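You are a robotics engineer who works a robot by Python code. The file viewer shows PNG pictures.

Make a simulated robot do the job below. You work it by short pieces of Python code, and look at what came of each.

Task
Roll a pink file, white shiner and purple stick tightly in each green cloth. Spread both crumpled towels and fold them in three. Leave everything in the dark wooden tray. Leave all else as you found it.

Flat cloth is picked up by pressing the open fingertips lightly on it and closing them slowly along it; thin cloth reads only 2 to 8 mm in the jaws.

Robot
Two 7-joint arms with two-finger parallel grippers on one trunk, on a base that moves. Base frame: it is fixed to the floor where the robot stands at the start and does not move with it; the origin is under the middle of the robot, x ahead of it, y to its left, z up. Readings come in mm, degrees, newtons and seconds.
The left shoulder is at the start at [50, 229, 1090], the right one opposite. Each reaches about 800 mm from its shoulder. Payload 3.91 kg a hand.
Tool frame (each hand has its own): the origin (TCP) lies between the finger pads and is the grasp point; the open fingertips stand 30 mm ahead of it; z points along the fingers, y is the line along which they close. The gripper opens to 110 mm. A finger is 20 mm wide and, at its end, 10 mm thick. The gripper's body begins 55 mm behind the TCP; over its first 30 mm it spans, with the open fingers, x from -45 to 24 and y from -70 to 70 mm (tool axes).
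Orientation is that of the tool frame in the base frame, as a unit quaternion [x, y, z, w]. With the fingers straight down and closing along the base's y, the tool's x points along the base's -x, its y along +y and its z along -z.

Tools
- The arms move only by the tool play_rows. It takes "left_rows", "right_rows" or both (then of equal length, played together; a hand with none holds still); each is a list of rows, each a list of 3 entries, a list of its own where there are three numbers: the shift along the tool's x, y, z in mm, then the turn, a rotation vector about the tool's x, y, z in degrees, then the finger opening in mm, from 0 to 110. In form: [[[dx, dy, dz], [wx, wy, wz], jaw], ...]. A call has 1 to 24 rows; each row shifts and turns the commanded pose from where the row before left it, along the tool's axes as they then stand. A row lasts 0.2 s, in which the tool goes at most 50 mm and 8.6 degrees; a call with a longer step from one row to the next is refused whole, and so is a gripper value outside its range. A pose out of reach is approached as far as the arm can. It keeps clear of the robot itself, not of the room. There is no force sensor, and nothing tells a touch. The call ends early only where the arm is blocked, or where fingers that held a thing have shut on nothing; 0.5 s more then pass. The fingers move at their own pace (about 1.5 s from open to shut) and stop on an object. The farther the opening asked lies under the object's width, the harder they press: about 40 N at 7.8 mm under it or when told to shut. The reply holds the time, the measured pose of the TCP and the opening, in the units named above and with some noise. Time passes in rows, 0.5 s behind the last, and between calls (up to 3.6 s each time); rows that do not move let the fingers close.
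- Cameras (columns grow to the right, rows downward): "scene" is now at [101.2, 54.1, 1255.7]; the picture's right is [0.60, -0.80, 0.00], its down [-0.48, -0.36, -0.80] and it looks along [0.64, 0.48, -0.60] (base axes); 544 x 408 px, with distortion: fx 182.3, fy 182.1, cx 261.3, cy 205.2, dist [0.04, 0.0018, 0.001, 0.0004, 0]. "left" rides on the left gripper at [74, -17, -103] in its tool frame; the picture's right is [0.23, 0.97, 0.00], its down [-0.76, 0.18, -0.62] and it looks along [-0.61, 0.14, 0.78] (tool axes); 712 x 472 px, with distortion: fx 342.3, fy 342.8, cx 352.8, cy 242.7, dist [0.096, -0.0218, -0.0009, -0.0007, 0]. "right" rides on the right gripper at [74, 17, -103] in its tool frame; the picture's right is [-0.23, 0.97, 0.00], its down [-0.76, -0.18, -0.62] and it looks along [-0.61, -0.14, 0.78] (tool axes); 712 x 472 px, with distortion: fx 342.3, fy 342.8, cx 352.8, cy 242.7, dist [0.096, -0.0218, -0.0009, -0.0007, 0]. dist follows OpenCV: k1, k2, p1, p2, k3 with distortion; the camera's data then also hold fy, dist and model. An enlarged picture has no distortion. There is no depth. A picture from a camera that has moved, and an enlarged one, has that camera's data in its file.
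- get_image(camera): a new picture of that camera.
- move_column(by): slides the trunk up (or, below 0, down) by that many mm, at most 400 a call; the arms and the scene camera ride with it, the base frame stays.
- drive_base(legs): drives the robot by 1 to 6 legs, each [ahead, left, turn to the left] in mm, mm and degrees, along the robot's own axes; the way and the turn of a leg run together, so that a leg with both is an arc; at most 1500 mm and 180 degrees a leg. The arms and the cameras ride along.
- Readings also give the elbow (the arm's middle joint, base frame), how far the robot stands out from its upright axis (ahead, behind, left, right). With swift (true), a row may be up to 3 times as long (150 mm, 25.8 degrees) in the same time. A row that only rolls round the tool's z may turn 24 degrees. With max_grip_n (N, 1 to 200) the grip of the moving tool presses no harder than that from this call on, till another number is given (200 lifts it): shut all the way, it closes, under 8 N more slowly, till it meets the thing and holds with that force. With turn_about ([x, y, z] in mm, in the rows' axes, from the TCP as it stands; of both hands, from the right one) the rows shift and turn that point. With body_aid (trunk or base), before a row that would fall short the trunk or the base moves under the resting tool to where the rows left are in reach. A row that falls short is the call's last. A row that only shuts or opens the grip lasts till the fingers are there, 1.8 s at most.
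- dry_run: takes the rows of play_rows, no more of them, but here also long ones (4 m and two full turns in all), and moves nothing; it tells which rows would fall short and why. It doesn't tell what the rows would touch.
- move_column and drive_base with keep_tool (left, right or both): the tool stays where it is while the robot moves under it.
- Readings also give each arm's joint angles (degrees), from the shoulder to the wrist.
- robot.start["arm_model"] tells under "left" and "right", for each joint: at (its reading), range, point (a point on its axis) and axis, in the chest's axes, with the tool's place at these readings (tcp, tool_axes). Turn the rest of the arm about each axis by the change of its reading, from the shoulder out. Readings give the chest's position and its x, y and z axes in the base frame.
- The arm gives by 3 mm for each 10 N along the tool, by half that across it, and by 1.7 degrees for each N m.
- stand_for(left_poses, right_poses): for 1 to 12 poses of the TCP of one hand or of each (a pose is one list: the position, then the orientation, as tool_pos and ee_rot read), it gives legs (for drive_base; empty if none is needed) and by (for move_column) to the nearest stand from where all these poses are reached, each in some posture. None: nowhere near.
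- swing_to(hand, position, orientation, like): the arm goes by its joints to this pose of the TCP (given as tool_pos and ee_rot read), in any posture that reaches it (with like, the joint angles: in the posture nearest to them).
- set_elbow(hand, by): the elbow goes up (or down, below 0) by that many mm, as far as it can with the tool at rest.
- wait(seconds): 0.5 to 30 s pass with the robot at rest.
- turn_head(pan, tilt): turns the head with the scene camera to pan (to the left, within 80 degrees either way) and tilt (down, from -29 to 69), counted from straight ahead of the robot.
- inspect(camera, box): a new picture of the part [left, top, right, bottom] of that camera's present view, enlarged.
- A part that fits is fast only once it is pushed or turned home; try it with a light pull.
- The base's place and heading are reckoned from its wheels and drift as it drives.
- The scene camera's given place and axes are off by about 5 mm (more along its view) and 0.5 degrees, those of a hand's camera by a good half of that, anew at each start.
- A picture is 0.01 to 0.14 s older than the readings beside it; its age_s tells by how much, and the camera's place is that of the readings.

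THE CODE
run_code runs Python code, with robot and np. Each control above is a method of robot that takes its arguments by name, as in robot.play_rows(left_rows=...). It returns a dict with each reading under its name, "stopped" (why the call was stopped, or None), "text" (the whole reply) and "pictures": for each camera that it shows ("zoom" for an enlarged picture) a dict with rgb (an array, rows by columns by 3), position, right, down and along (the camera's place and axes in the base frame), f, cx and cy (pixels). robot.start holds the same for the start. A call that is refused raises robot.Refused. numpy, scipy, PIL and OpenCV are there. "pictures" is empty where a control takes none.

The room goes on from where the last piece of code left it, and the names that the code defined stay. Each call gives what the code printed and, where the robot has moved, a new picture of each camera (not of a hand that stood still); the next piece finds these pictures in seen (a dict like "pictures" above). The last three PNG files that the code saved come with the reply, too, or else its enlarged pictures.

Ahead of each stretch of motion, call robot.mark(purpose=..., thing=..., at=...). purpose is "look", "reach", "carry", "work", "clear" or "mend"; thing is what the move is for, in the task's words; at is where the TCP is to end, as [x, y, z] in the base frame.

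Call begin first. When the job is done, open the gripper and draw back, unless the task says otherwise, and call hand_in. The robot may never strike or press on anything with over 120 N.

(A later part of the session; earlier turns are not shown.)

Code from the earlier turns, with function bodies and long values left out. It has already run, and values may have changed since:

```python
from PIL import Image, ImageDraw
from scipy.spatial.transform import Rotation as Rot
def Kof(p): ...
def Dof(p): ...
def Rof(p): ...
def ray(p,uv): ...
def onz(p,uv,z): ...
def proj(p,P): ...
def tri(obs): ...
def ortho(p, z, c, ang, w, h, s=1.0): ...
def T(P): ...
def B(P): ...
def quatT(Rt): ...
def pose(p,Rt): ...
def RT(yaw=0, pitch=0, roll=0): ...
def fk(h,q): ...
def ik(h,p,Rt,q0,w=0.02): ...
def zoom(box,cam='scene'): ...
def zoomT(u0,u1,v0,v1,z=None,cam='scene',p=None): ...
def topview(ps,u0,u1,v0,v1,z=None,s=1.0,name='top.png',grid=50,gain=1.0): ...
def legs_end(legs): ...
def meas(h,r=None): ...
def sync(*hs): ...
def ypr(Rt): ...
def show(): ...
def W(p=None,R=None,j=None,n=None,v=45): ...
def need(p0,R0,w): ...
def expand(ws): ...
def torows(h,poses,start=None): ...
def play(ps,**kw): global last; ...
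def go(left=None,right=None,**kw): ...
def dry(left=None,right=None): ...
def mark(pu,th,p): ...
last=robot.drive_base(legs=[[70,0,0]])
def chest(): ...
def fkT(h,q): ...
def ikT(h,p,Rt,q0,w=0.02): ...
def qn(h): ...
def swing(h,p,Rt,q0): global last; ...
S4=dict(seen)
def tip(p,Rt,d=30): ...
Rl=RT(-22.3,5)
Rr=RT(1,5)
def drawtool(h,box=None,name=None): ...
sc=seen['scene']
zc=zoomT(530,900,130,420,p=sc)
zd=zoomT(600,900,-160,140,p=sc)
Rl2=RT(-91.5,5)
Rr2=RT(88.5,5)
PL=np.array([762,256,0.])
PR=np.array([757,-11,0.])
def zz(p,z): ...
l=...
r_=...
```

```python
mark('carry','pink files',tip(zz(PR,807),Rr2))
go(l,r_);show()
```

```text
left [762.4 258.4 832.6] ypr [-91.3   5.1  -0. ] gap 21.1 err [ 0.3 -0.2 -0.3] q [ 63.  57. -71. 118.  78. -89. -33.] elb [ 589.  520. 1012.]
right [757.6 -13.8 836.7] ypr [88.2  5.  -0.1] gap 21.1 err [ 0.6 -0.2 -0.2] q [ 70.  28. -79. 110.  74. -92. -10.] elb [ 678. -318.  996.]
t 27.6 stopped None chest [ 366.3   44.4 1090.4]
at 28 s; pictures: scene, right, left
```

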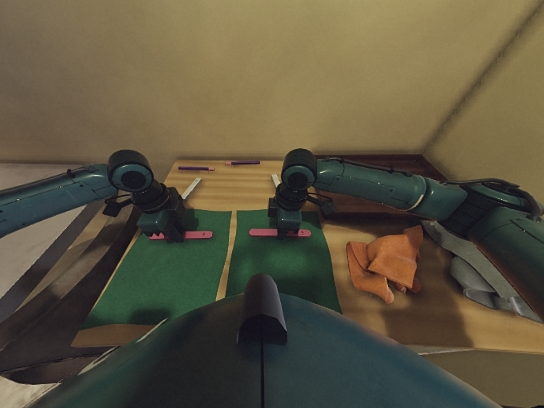

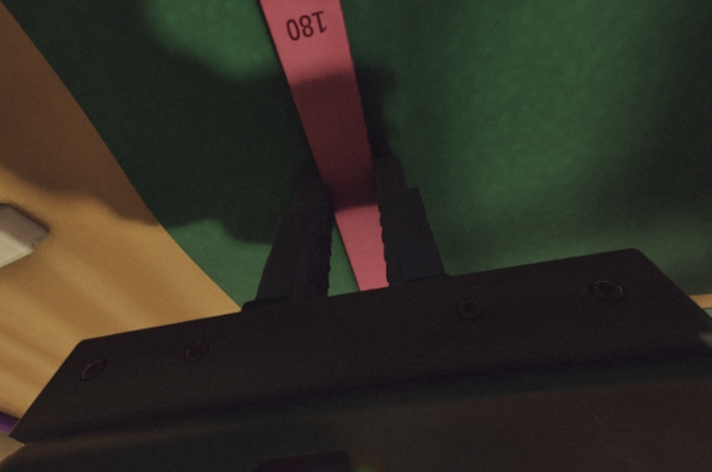

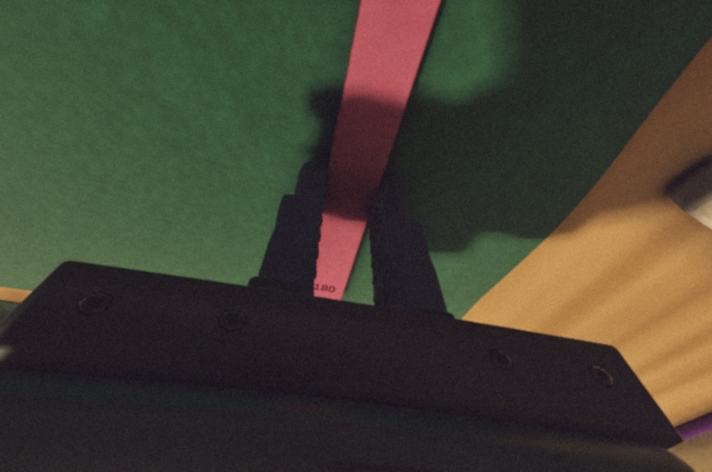

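```python
a=T(onz(S4['left'],[(557,39),(591,45),(505,197),(478,190)],813));b=T(onz(S4['right'],[(427,99),(456,90),(482,206),(460,212)],817))
def cdir(a):
    c=a.mean(0);d=a[2:].mean(0)-a[:2].mean(0);return c,np.degrees(np.arctan2(d[1],d[0])),np.linalg.norm(d)
c1,y1,l1=cdir(a);c2,y2,l2=cdir(b);print(c1,y1,l1,c2,y2,l2)
Rl=RT(y1,0);Rr=RT(y2,0)
mark('clear','pink files',tip(zz(PR,850),Rr2))
go([W(j=36,n=2),W(tip(zz(PL,845),Rl2))],[W(j=36,n=2),W(tip(zz(PR,850),Rr2))])
mark('reach','white shiners',tip(zz(c2,806),Rr))
go([W(tip([c1[0]-20,c1[1],870],Rl),Rl,46),W(tip(zz(c1,835),Rl),v=25)],[W(tip([c2[0]-20,c2[1],870],Rr),Rr,46),W(tip(zz(c2,838),Rr),v=25)]);show()
def handtop(h,c,z,rad=80,s=4,name=None):
    return np.array(topview([robot.get_image(camera=h)['pictures'][h]],c[0]-rad,c[0]+rad,c[1]-rad,c[1]+rad,z=z,s=s,name=name,grid=20))
Image.fromarray(np.hstack([handtop('left',c1,813),handtop('right',c2,817)])).save('a.png')
```

```text
[945.6 272.1 813. ] -17.28748069929163 105.53946230122104 [955.7 -19.1 817. ] 10.94285239811866 108.99028448191686
left [945.9 271.6 865. ] ypr [-17.3   0.2  -0.1] gap 46.0 err [ 0.3 -0.5  0. ] q [ 75.  32. -69.  68.  73. -96.  16.] elb [ 685.  419. 1025.]
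right [956.4 -19.3 867.9] ypr [11. -0.  0.] gap 46.0 err [ 0.7 -0.3 -0.1] q [ 79.   6. -73.  51.  72. -95.  31.] elb [ 720. -203. 1038.]
t 31.8 stopped None chest [ 366.3   44.3 1090.2]
at 32 s; pictures: scene, right, left, a.png
```

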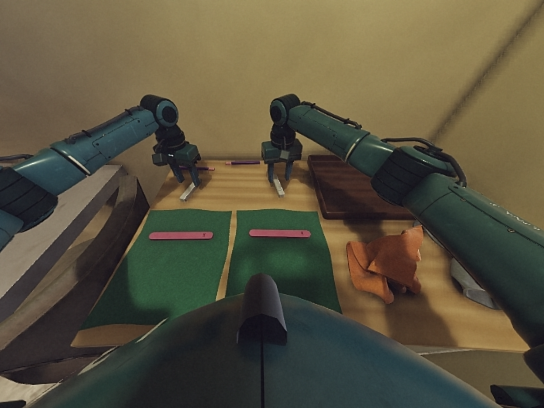

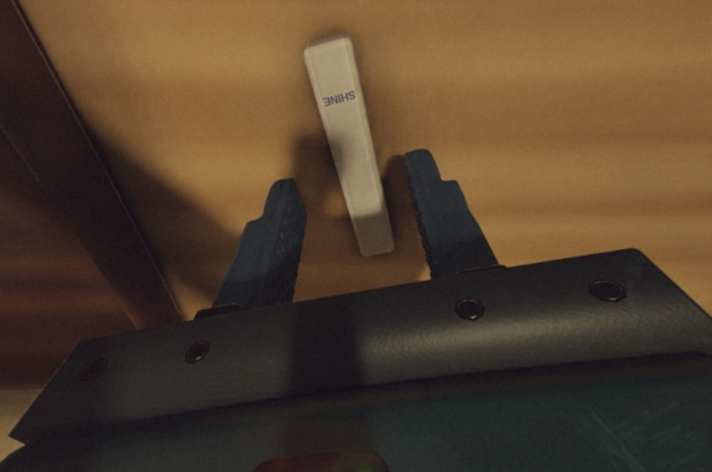

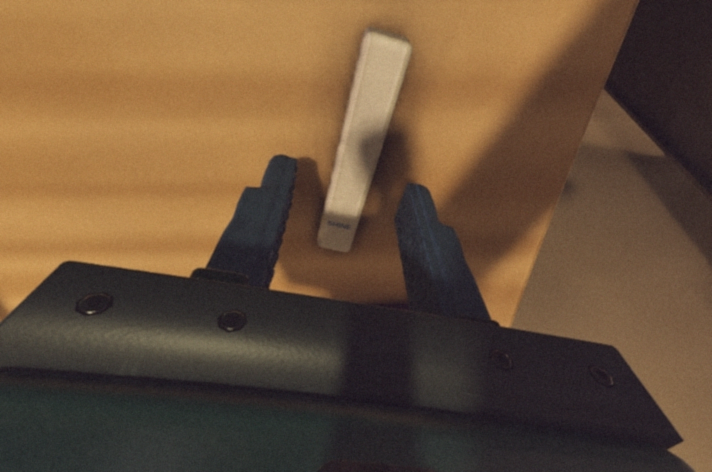

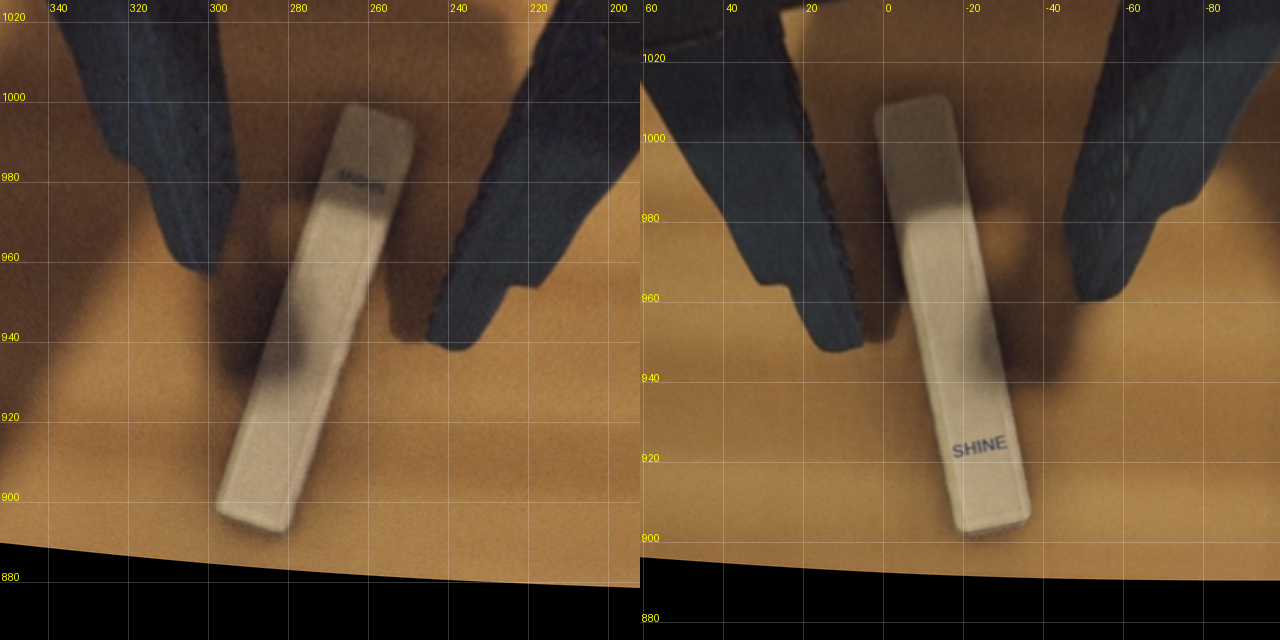

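```python
ZL,ZR=798.4,802.5
go([W(tip([946,273,ZL+4],Rl),v=20),W(j=0)],[W(tip([957,-17.5,ZR+4],Rr),v=20),W(j=0)],max_grip_n=15);show()
Rl2=RT(-91.5,0);Rr2=RT(88.5,0)
mark('carry','white shiners',tip(zz(PR,ZR+13),Rr2))
go([W(tip([935,272,850],Rl),v=30),W(tip([850,263,870],RT(-55)),RT(-55)),W(tip(zz(PL,845),Rl2),Rl2),W(tip(zz(PL,ZL+22),Rl2),v=20)],
   [W(tip([945,-17,855],Rr),v=30),W(tip([850,-14,875],RT(50)),RT(50)),W(tip(zz(PR,850),Rr2),Rr2),W(tip(zz(PR,ZR+22),Rr2),v=20)]);show()
Image.fromarray(np.hstack([handtop('left',PL,ZL+8,100,3),handtop('right',PR,ZR+8,100,3)])).save('a.png')
za=zoomT(730,790,150,360);zb=zoomT(730,790,-110,100)
Image.fromarray(np.hstack([za['rgb'],zb['rgb']])).save('b.png')
```

```text
left [946.6 272.8 832.2] ypr [-17.3   0.1  -0.1] gap 19.2 err [ 0.6 -0.2 -0.2] q [ 73.  32. -72.  67.  73. -92.  15.] elb [ 684.  419. 1016.]
right [957.5 -17.5 836.1] ypr [11.   0.1 -0. ] gap 19.2 err [ 0.5  0.  -0.4] q [ 77.   6. -76.  49.  72. -91.  30.] elb [ 717. -200. 1027.]
t 35.0 stopped None chest [ 366.4   44.3 1090.1]
left [762.3 255.6 850.3] ypr [-91.4   0.   -0.3] gap 19.2 err [ 0.3 -0.4 -0.1] q [ 67.  54. -72. 118.  78. -95. -29.] elb [ 606.  511. 1019.]
right [757.3 -11.2 854. ] ypr [88.4 -0.1 -0.1] gap 19.2 err [ 0.3 -0.2 -0.5] q [ 74.  25. -80. 109.  77. -97.  -8.] elb [ 690. -303. 1012.]
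t 38.8 stopped None chest [ 366.4   44.4 1090.4]
at 39 s; pictures: scene, right, left, a.png, b.png
```

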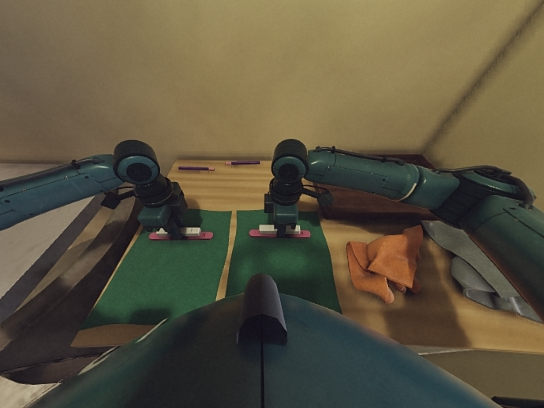

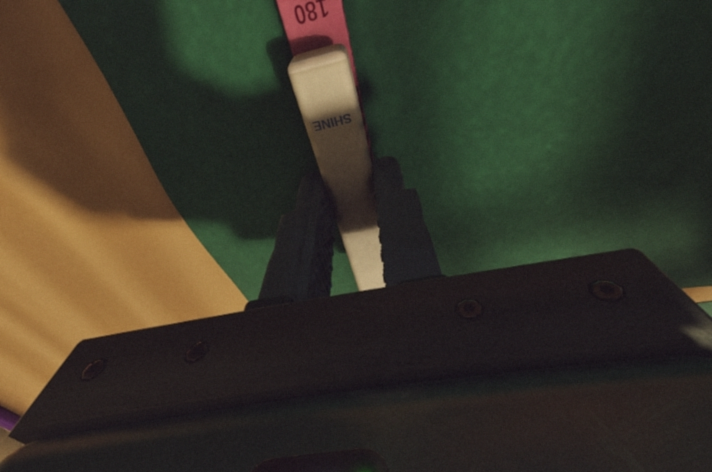

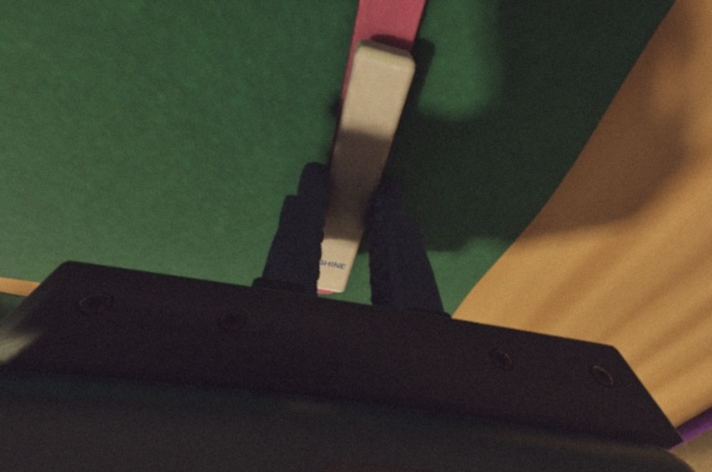

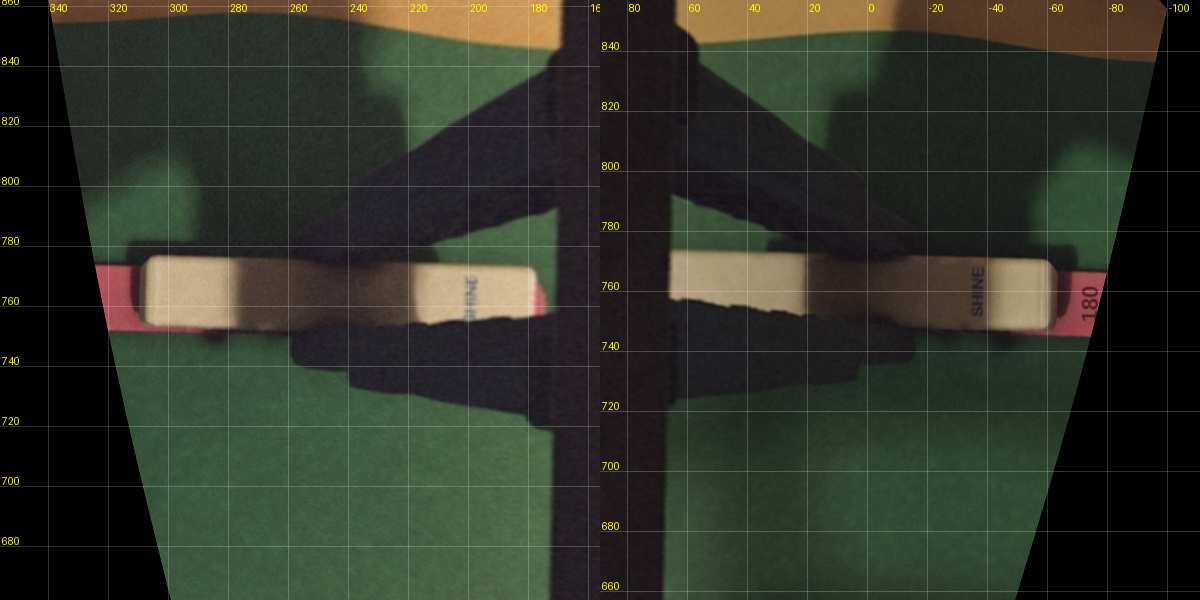

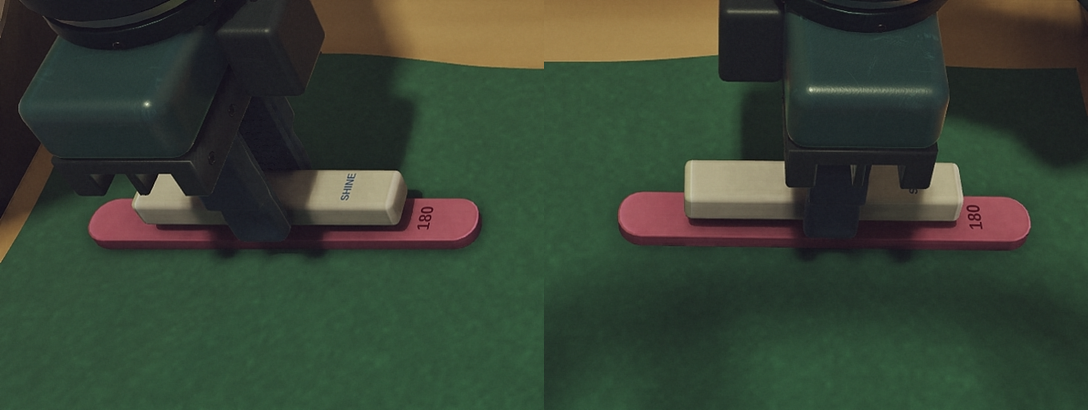

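```python
go([W(tip(zz(PL+[0.5,0,0],ZL+14),Rl2),v=8)],[W(tip(zz(PR+[-0.5,0,0],ZR+14),Rr2),v=8)]);show()
def RR(tilt,yaw,skew=0,lean=0):
    # hand with given yaw, leaned about its own closing axis by lean, then tilted about the table's v axis (fingers forward = +), then skewed
    return Rot.from_euler('z',skew,degrees=True).as_matrix()@Rot.from_euler('y',-tilt,degrees=True).as_matrix()@RT(yaw,lean)
a=T(onz(S4['left'],[(590,243),(433,251),(277,289),(397,279)],ZL+8));print(a)
Rs=RR(16,-90,-4)
dry([W(tip(zz(PL,860),Rl2)),W(tip([1040,281,850],Rs),Rs),W(tip([1066,281,803],Rs))])
```

```text
left [762.9 255.8 841.7] ypr [-91.4  -0.1  -0.3] gap 19.2 err [ 0.4 -0.2 -0.7] q [ 66.  54. -73. 118.  77. -94. -30.] elb [ 605.  510. 1016.]
right [757.5 -11.2 845.9] ypr [88.4 -0.1 -0.1] gap 19.2 err [ 1.  -0.2 -0.6] q [ 73.  25. -81. 108.  76. -96.  -8.] elb [ 689. -302. 1008.]
t 39.7 stopped None chest [ 366.4   44.3 1090.4]
[[1070.8  351.1  806.4]
 [1062.1  212.1  806.4]
 [1098.    43.5  806.4]
 [1099.2  175.   806.4]]
every row is in reach
at 40 s; pictures: scene, right, left
```

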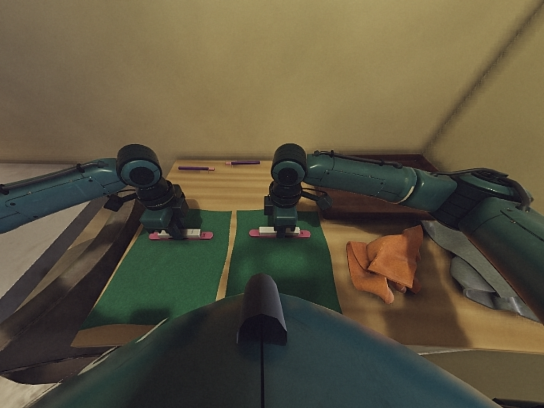

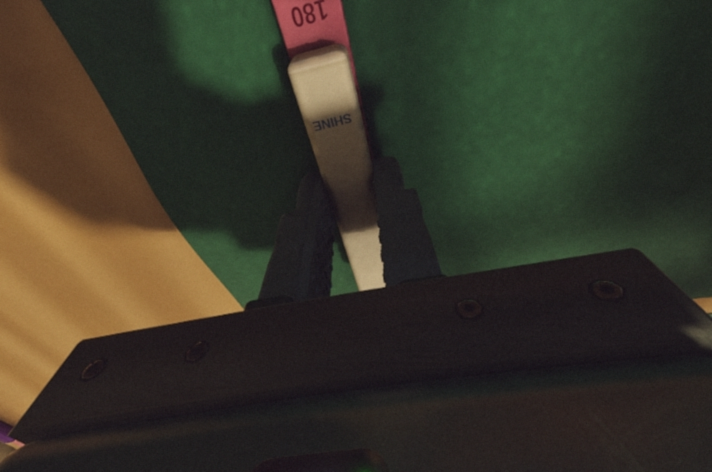

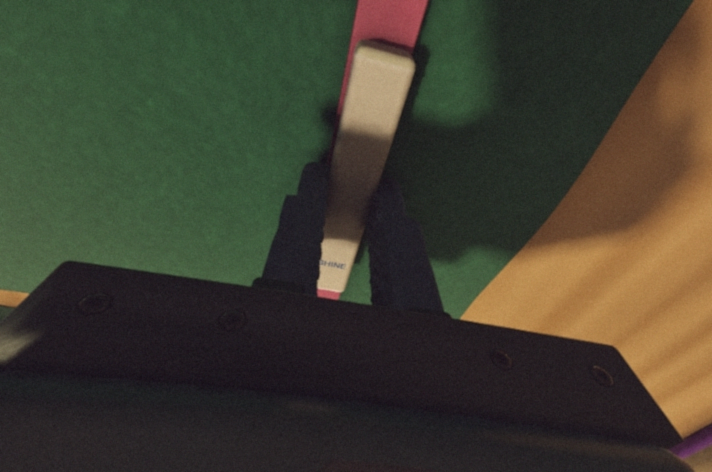

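```python
mark('clear','white shiners',tip(zz(PR,860),Rr2))
go([W(tip(zz(PL+[0.5,0,0],ZL+12.5),Rl2)),W(j=32,n=2),W(tip(zz(PL,855),Rl2))],[W(tip(zz(PR+[-0.5,0,0],ZR+12.5),Rr2)),W(j=32,n=2),W(tip(zz(PR,860),Rr2))])
Rs=RR(15,-90,-3.6)
mark('reach','purple stick (left)',tip([1066,281,803],Rs))
go([W(tip([1020,279,860],Rs),Rs,30),W(tip([1056,281,832],Rs),v=25)],[W(tip([810,-190,890],Rr2))]);show()
handtop('left',[1066,281],ZL+8,90,5,'a.png');
```

```text
left [1048.5  280.9  861. ] ypr [-93.7  -0.   15. ] gap 29.4 err [ 0.3 -0.6  0. ] q [ 78.  22. -70.  43.  67. -78. -74.] elb [ 711.  366. 1038.]
right [ 810.4 -190.3  919.5] ypr [88.5  0.1 -0.1] gap 32.2 err [ 0.4 -0.3 -0.5] q [  77.   50.  -70.  107.   85. -102.  -35.] elb [ 619. -415. 1051.]
t 43.6 stopped None chest [ 366.4   44.2 1090.6]
at 44 s; pictures: scene, right, left, a.png
```

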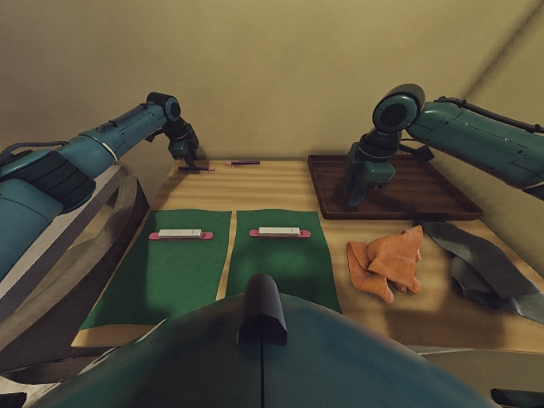

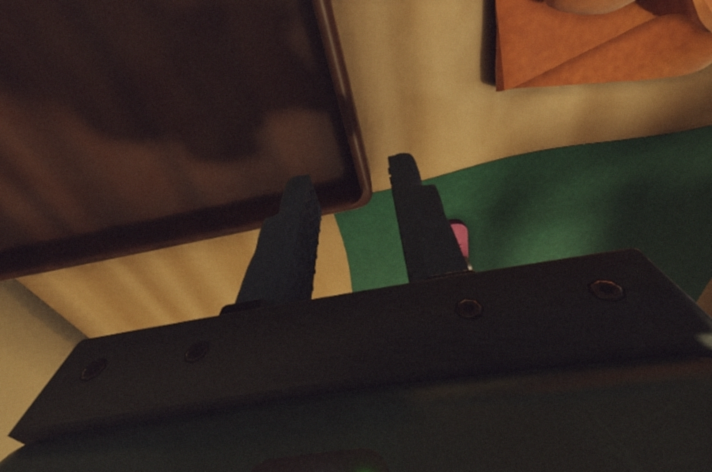

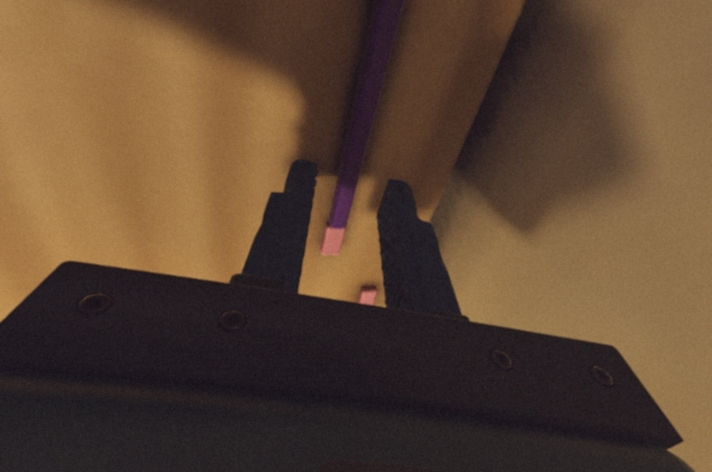

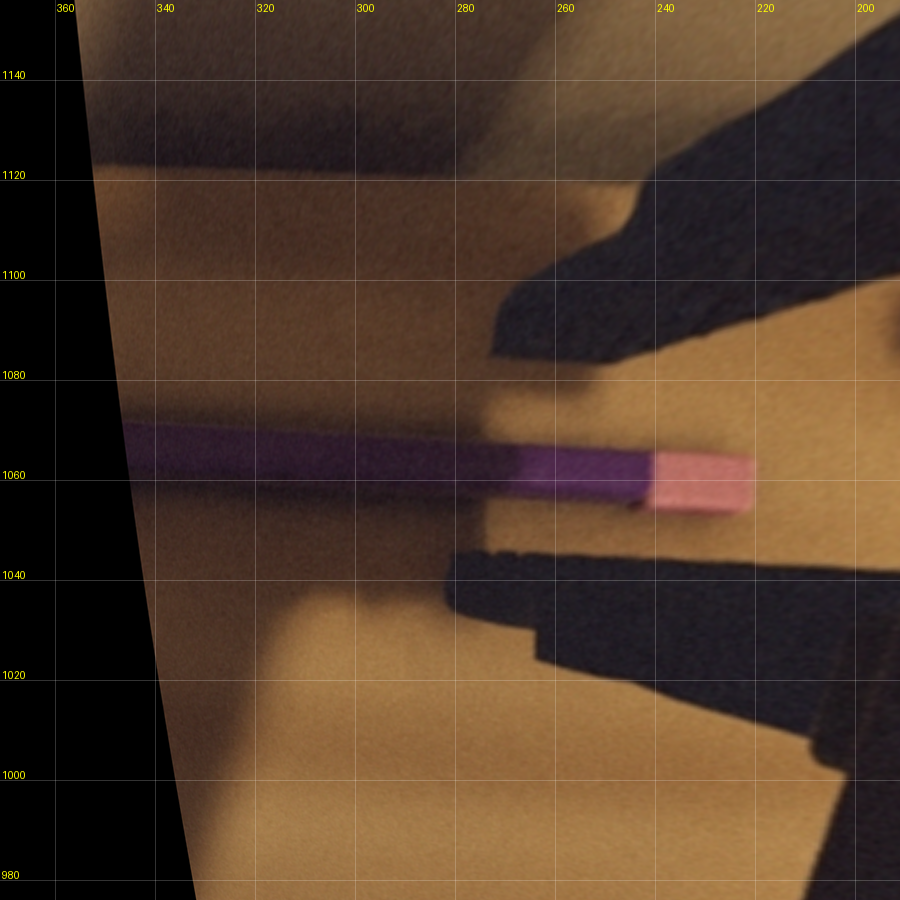

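```python
S6=dict(seen)
for a,b in [((433,251),(329,255)),((397,277),(369,287))]:
    X,e=tri([(S4['left'],a),(seen['left'],b)]);print(T(X),e)
Rs=RR(14,-90,-3.6)
go([W(tip([1062,282,812],Rs),Rs,24,v=20),W(tip([1064.5,282,803.5],Rs),v=8)]);show()
Image.fromarray(drawtool('left')).save('a.png')
```

```text
[1062.5  213.6  802.7] [2.7, 2.7]
[1098.4  176.3  800.1] [3.5, 3.5]
left [1056.9  282.2  832.9] ypr [-93.8   0.1  14.1] gap 25.7 err [-0.3 -0.2  0.3] q [ 77.  17. -70.  33.  67. -75. -79.] elb [ 716.  342. 1032.]
right [ 810.3 -190.1  919.6] ypr [88.5  0.1 -0.1] gap 32.2 err [ 0.3 -0.1 -0.4] q [  77.   50.  -70.  107.   85. -102.  -35.] elb [ 619. -415. 1051.]
t 44.6 stopped None chest [ 366.3   44.3 1090.7]
at 45 s; pictures: scene, left, a.png
```

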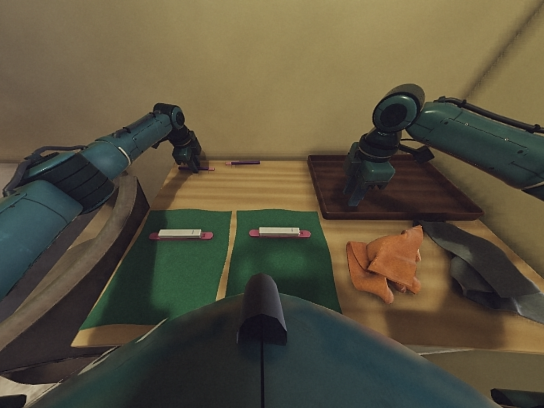

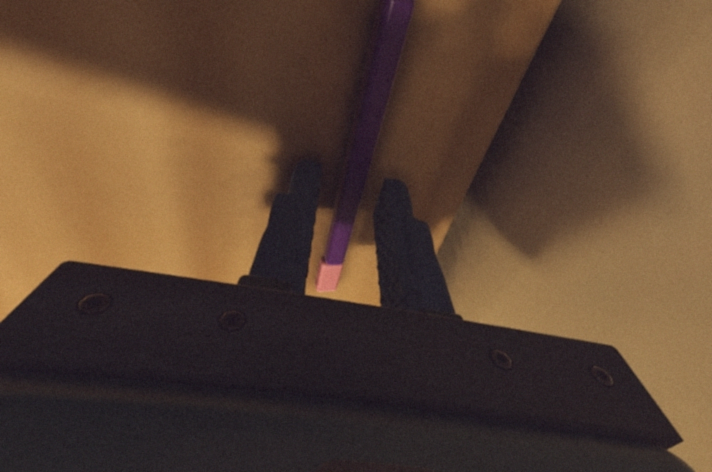

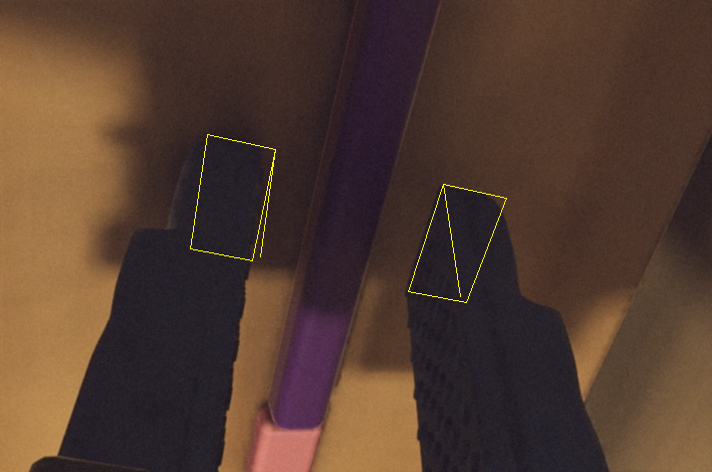

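```python
go([W(tip([1064.5,282,802],Rs),j=14),W(tip([1064.5,282,800.5],Rs),j=0),W(j=0)],max_grip_n=15);show()
if last['left_finger_gap']>6:
    mark('carry','purple stick (left)',tip([790,256,803],Rl2))
    go([W(tip([1045,280,835],Rs),v=25),W(tip([830,258,860],Rl2),Rl2),W(tip([792,256,835],Rl2),v=30)]);show()
    handtop('left',[790,256],ZL+2,100,4,'a.png')
```

```text
left [1057.3  282.2  831.3] ypr [-93.8  -0.1  13.9] gap 10.4 err [ 0.  -0.2  1.7] q [ 78.  16. -70.  32.  67. -74. -79.] elb [ 717.  339. 1032.]
right [ 810.  -190.3  919.6] ypr [88.4  0.1 -0.1] gap 32.2 err [ 0.  -0.3 -0.4] q [  77.   50.  -70.  107.   85. -102.  -35.] elb [ 619. -415. 1051.]
t 46.1 stopped None chest [ 365.9   44.2 1090.7]
left [791.9 255.6 865.3] ypr [-91.2  -0.1   0.2] gap 9.1 err [-0.1 -0.4  0.3] q [ 69.  51. -71. 112.  78. -97. -33.] elb [ 620.  500. 1021.]
right [ 810.4 -190.3  919.4] ypr [88.4  0.1 -0.1] gap 32.2 err [ 0.4 -0.3 -0.6] q [  77.   50.  -70.  107.   85. -102.  -35.] elb [ 619. -415. 1051.]
t 48.3 stopped None chest [ 366.5   43.9 1090.8]
at 48 s; pictures: scene, left, a.png
```

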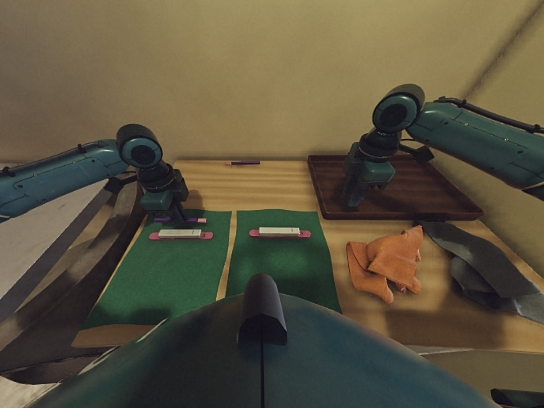

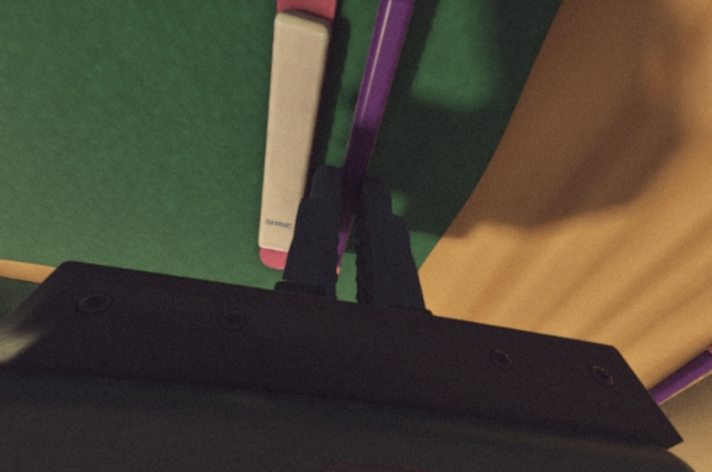

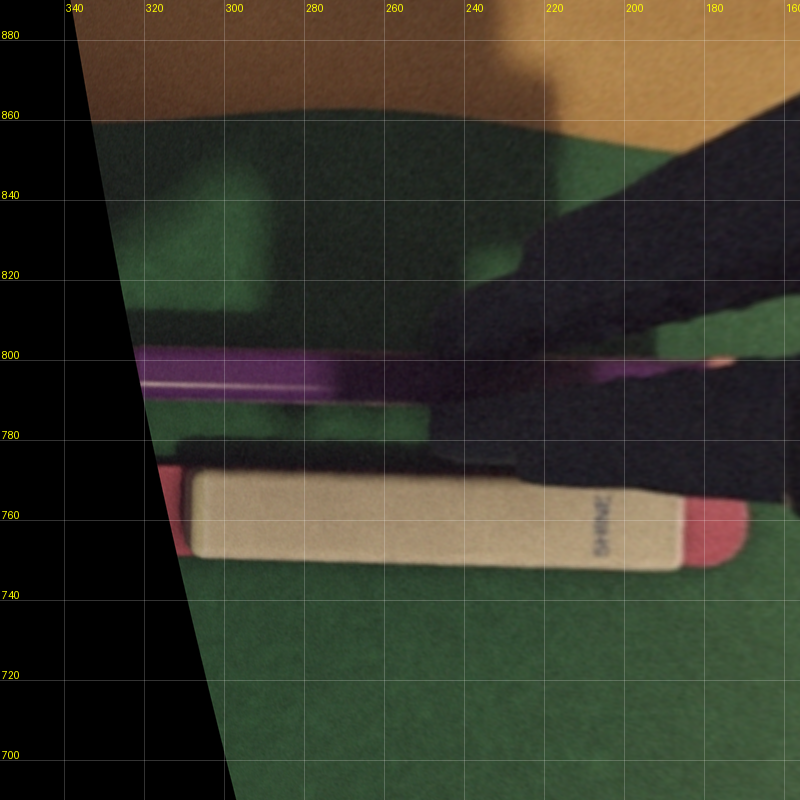

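```python
go([W(tip([791.5,256,812],Rl2),v=20),W(tip([791.5,256,ZL+5],Rl2),v=8)]);show()
mark('clear','purple stick (left)',tip([794,256,850],Rl2))
go([W(tip([793,256,ZL+5],Rl2),j=16,n=2),W(tip([796,256,850],Rl2),v=30)])
Rd=RT(-1.5,40)
def corner(p,Rt): return np.array(p,float)-Rt@np.array([10,0,30.])
mark('reach','purple stick by the wall',corner([1104,109,800],Rd))
l=[W(tip([900,190,880],RT(-50,15)),RT(-50,15),50),W(corner([1060,112,850],Rd),Rd),W(corner([1090,109,825],Rd),v=20)]
dry(l+[W(corner([1105,109,799],Rd))])
go(l);show()
zl=zoom([150,60,560,330],'left')
topview([zl],1020,1160,0,220,z=803,s=5,grid=10,name='a.png');
```

```text
left [791.8 255.6 833.4] ypr [-91.5  -0.1  -0.1] gap 9.1 err [ 0.3 -0.4  0. ] q [ 66.  51. -72. 111.  75. -94. -34.] elb [ 616.  498. 1009.]
right [ 810.4 -190.1  919.5] ypr [88.5  0.1 -0.1] gap 32.2 err [ 0.4 -0.1 -0.5] q [  77.   50.  -70.  107.   85. -102.  -35.] elb [ 619. -415. 1051.]
t 49.6 stopped None chest [ 366.4   44.  1090.8]
every row is in reach
left [1078.8  108.9  854.5] ypr [-1.7 39.8  0.2] gap 49.9 err [ 0.4 -0.4  0.1] q [ 71.   7. -68.  51.  37. -62.  45.] elb [715. 290. 997.]
right [ 810.3 -190.1  919.5] ypr [88.5 -0.1 -0.1] gap 32.2 err [ 0.3 -0.1 -0.5] q [  79.   51.  -72.  107.   86. -101.  -35.] elb [ 619. -416. 1056.]
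t 54.6 stopped None chest [ 366.4   44.3 1089.1]
at 55 s; pictures: scene, left, a.png
```

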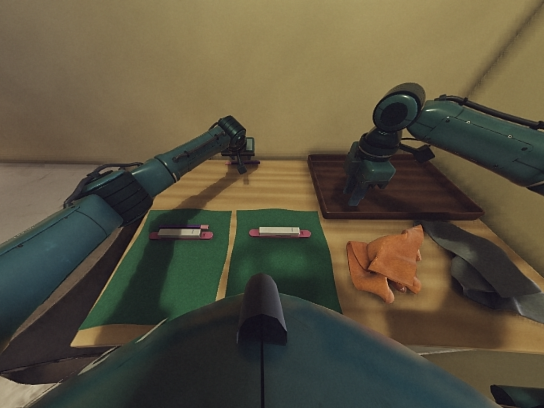

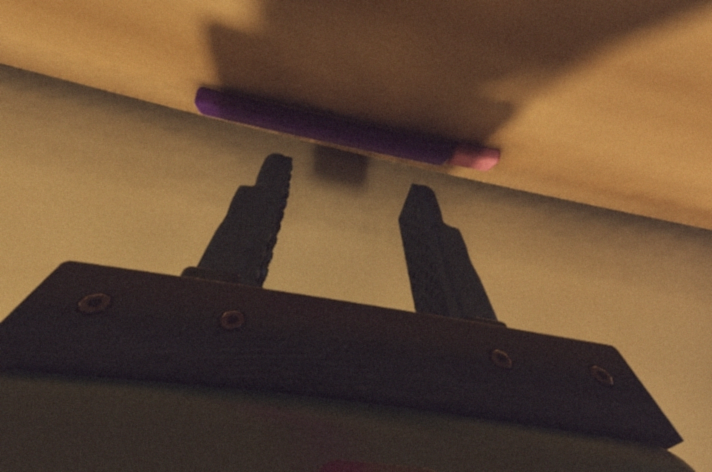

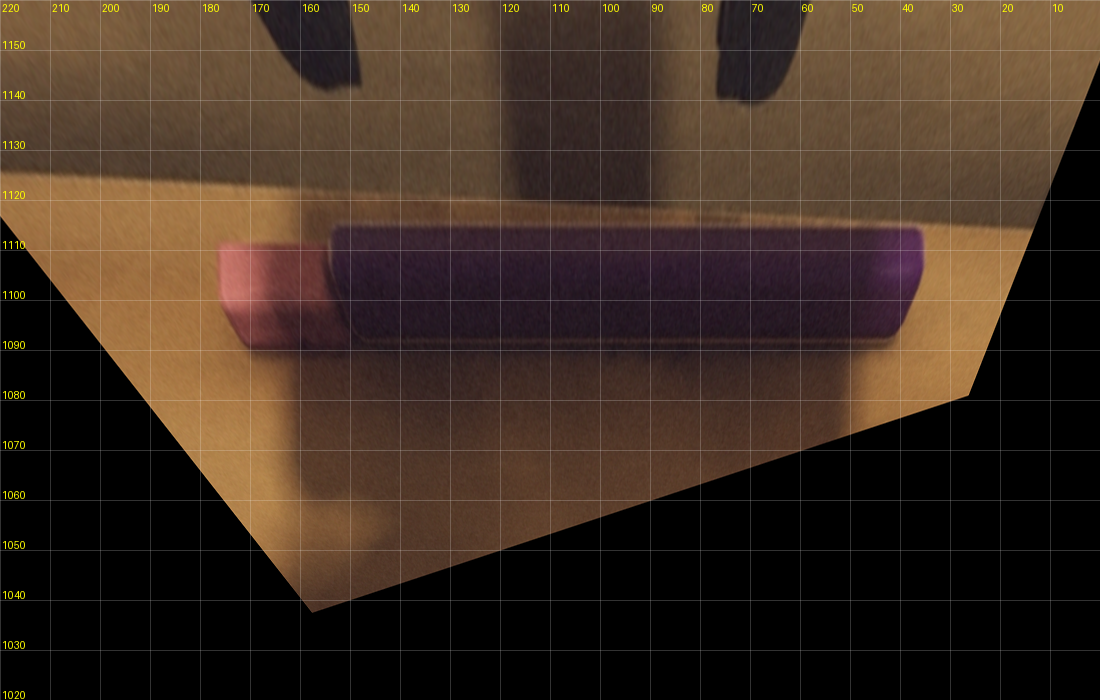

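```python
Rd=RT(-0.5,40)
go([W(corner([1108,107,815],Rd),Rd,v=15),W(corner([1108,107,806],Rd),v=6)]);show()
mark('work','purple stick by the wall',corner([1035,107,801],Rd))
go([W(corner([1104,107,801],Rd),v=6),W(corner([1035,107,801],Rd),v=18)]);show()
```

```text
left [1097.   107.4  835.3] ypr [-0.9 39.7  0.2] gap 49.9 err [ 0.6  0.3 -0.1] q [ 72.   2. -68.  38.  37. -56.  41.] elb [ 716.  259. 1000.]
right [ 810.3 -190.1  919.4] ypr [88.5  0.1 -0.1] gap 32.2 err [ 0.3 -0.1 -0.6] q [  79.   51.  -72.  107.   86. -101.  -35.] elb [ 619. -416. 1056.]
t 55.7 stopped None chest [ 366.4   44.2 1089. ]
left [1023.7  107.2  830.2] ypr [-0.3 40.1 -0.2] gap 49.9 err [ 0.3  0.1 -0.2] q [ 66.  15. -71.  70.  32. -68.  57.] elb [700. 331. 971.]
right [ 810.3 -190.3  919.4] ypr [88.4 -0.   0. ] gap 32.2 err [ 0.3 -0.3 -0.6] q [  79.   51.  -72.  107.   86. -100.  -35.] elb [ 619. -416. 1056.]
t 57.4 stopped None chest [ 366.6   44.1 1090.1]
at 57 s; pictures: scene, left
```

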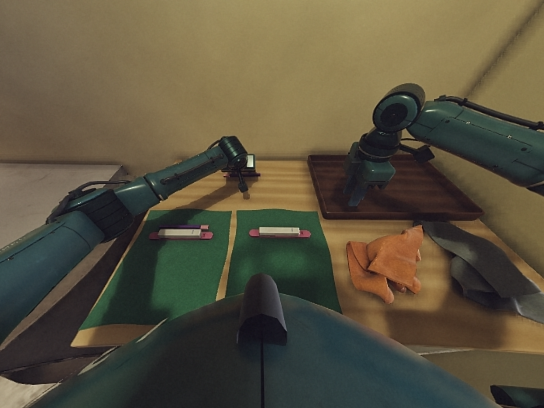

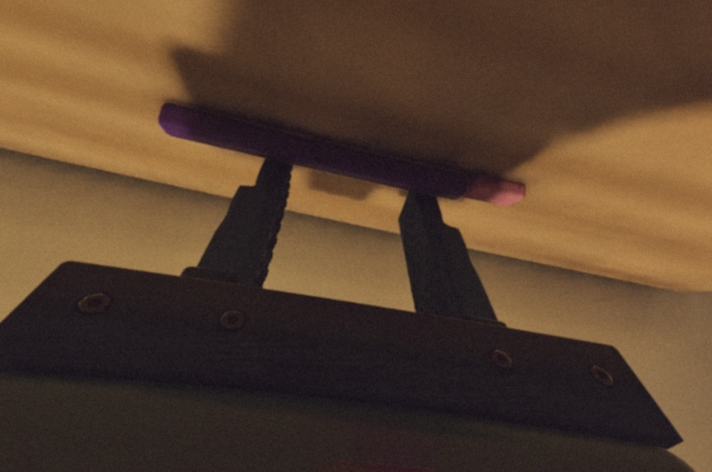

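```python
Rs=RR(12,-90,-0.5)
mark('reach','purple stick (right)',tip([1026,107,802],Rs))
l=[W(corner([1040,107,825],Rd),v=20),W(tip([1015,107,850],RR(22,-45)),RR(22,-45),30),W(tip([1019,107,830],Rs),Rs)]
dry(l+[W(tip([1027,107,802],Rs))])
go(l);show()
handtop('left',[1026,107],803,80,5,'a.png');
```

```text
every row is in reach
left [1012.7  106.5  859.6] ypr [-90.7   0.   11.7] gap 29.1 err [-0.  -0.6  0.3] q [ 80.   5. -76.  44.  67. -82. -52.] elb [ 726.  277. 1042.]
right [ 810.3 -190.1  919.4] ypr [88.5  0.1 -0.1] gap 32.2 err [ 0.3 -0.1 -0.6] q [  79.   51.  -72.  107.   86. -100.  -35.] elb [ 619. -416. 1056.]
t 60.8 stopped None chest [ 366.6   44.1 1089.8]
at 61 s; pictures: scene, left, a.png
```

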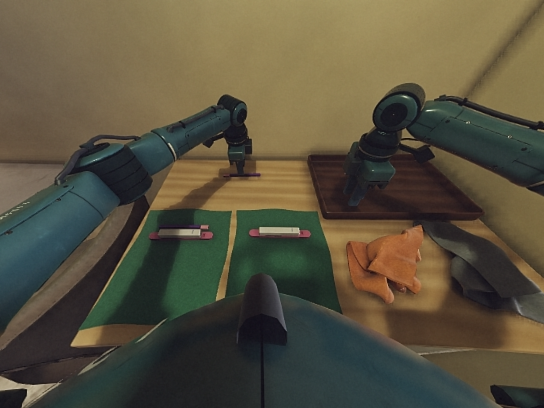

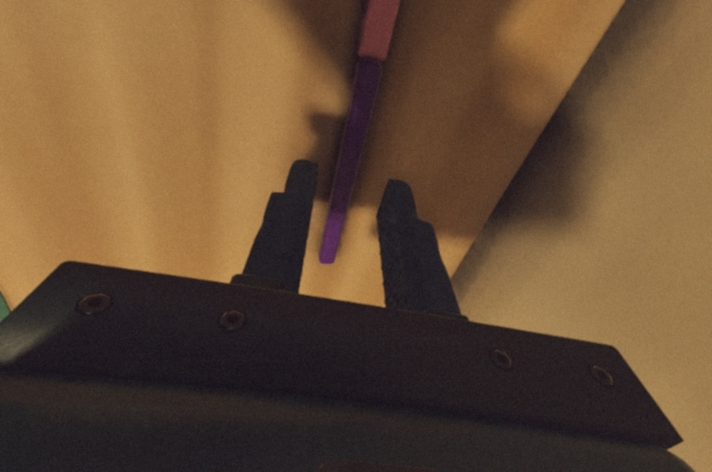

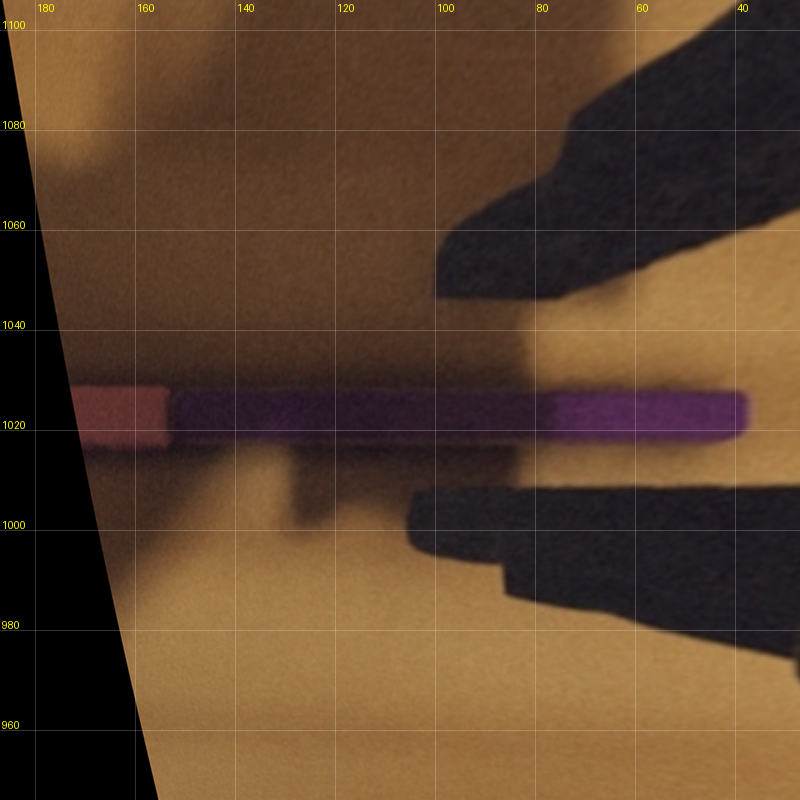

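```python
Rs=RR(11,-90,0)
go([W(tip([1022,106,812],Rs),Rs,24,v=20),W(tip([1023.5,106,803.5],Rs),v=9),W(tip([1023.5,106,802],Rs),j=14),W(tip([1023.5,106,801],Rs),j=0),W(j=0)],max_grip_n=15);show()
if last['left_finger_gap']>6:
    mark('carry','purple stick (right)',tip([787,-11,803],Rl2))
    go([W(tip([1005,100,835],Rs),v=25),W(tip([825,0,860],Rl2),Rl2),W(tip([788,-11,835],Rl2),v=30)]);show()
    handtop('left',[788,-11],ZL+8,100,4,'a.png')
```

```text
left [1018.2  105.6  831.4] ypr [-90.   -0.   10.7] gap 11.2 err [ 0.4 -0.4  1. ] q [ 78.   2. -76.  36.  66. -80. -55.] elb [ 724.  258. 1032.]
right [ 810.4 -190.2  919.3] ypr [88.4  0.1 -0.1] gap 32.2 err [ 0.4 -0.2 -0.7] q [  79.   51.  -72.  107.   86. -100.  -35.] elb [ 619. -416. 1056.]
t 62.2 stopped None chest [ 366.7   44.2 1089.8]
left [788.2 -11.8 865.4] ypr [-91.7   0.3   0.2] gap 9.1 err [ 0.2 -0.8  0.4] q [  74.    5.  -78.   88.   74. -100.  -11.] elb [ 720.  278. 1010.]
right [ 810.4 -190.2  919.5] ypr [88.5  0.1 -0.1] gap 32.2 err [ 0.4 -0.2 -0.5] q [  79.   51.  -72.  107.   86. -101.  -35.] elb [ 619. -416. 1056.]
t 64.4 stopped None chest [ 366.6   44.1 1089.8]
at 64 s; pictures: scene, left, a.png
```

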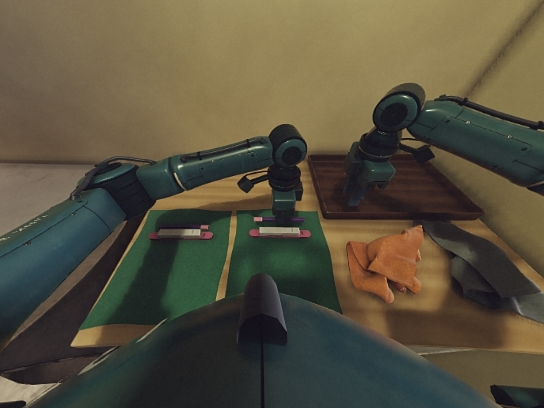

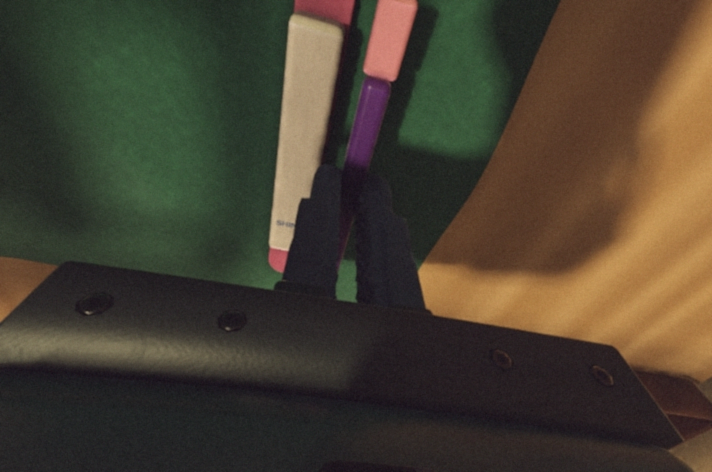

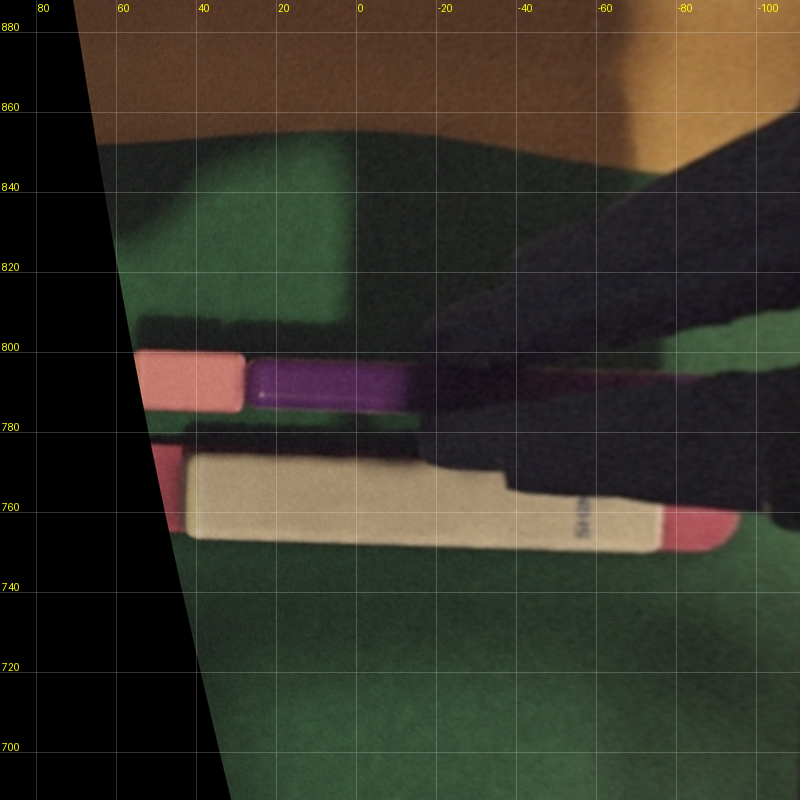

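```python
go([W(tip([793.5,-10,812],Rl2),v=20),W(tip([793.5,-10,ZL+5],Rl2),v=8)]);show()
mark('clear','purple stick (right)',tip([835,50,850],Rl2))
go([W(tip([795,-10,ZL+5],Rl2),j=16,n=2),W(tip([798,-10,840],Rl2),v=30),W(tip([835,55,860],Rl2),j=36)]);show()
za=zoomT(730,870,120,400);zb=zoomT(730,870,-140,130)
Image.fromarray(np.hstack([za['rgb'],zb['rgb']])).save('b.png')
```

```text
left [794.  -10.1 834.1] ypr [-91.7   0.3   0. ] gap 9.1 err [ 0.5 -0.1  0.7] q [ 72.   6. -80.  86.  71. -96. -13.] elb [715. 279. 996.]
right [ 810.4 -190.2  919.4] ypr [88.4  0.1 -0.1] gap 32.2 err [ 0.4 -0.2 -0.6] q [  79.   51.  -72.  107.   86. -100.  -35.] elb [ 619. -416. 1056.]
t 65.5 stopped None chest [ 366.7   44.2 1089.7]
left [836.1  54.5 890.7] ypr [-91.6   0.1  -0.1] gap 35.9 err [ 1.1 -0.5  0.7] q [  77.   14.  -75.   87.   77. -101.  -21.] elb [ 718.  327. 1029.]
right [ 810.2 -190.2  919.3] ypr [88.4 -0.   0. ] gap 32.2 err [ 0.2 -0.2 -0.7] q [  79.   51.  -73.  107.   86. -100.  -35.] elb [ 619. -416. 1056.]
t 67.8 stopped None chest [ 366.6   44.1 1090.5]
at 68 s; pictures: scene, left, b.png
```

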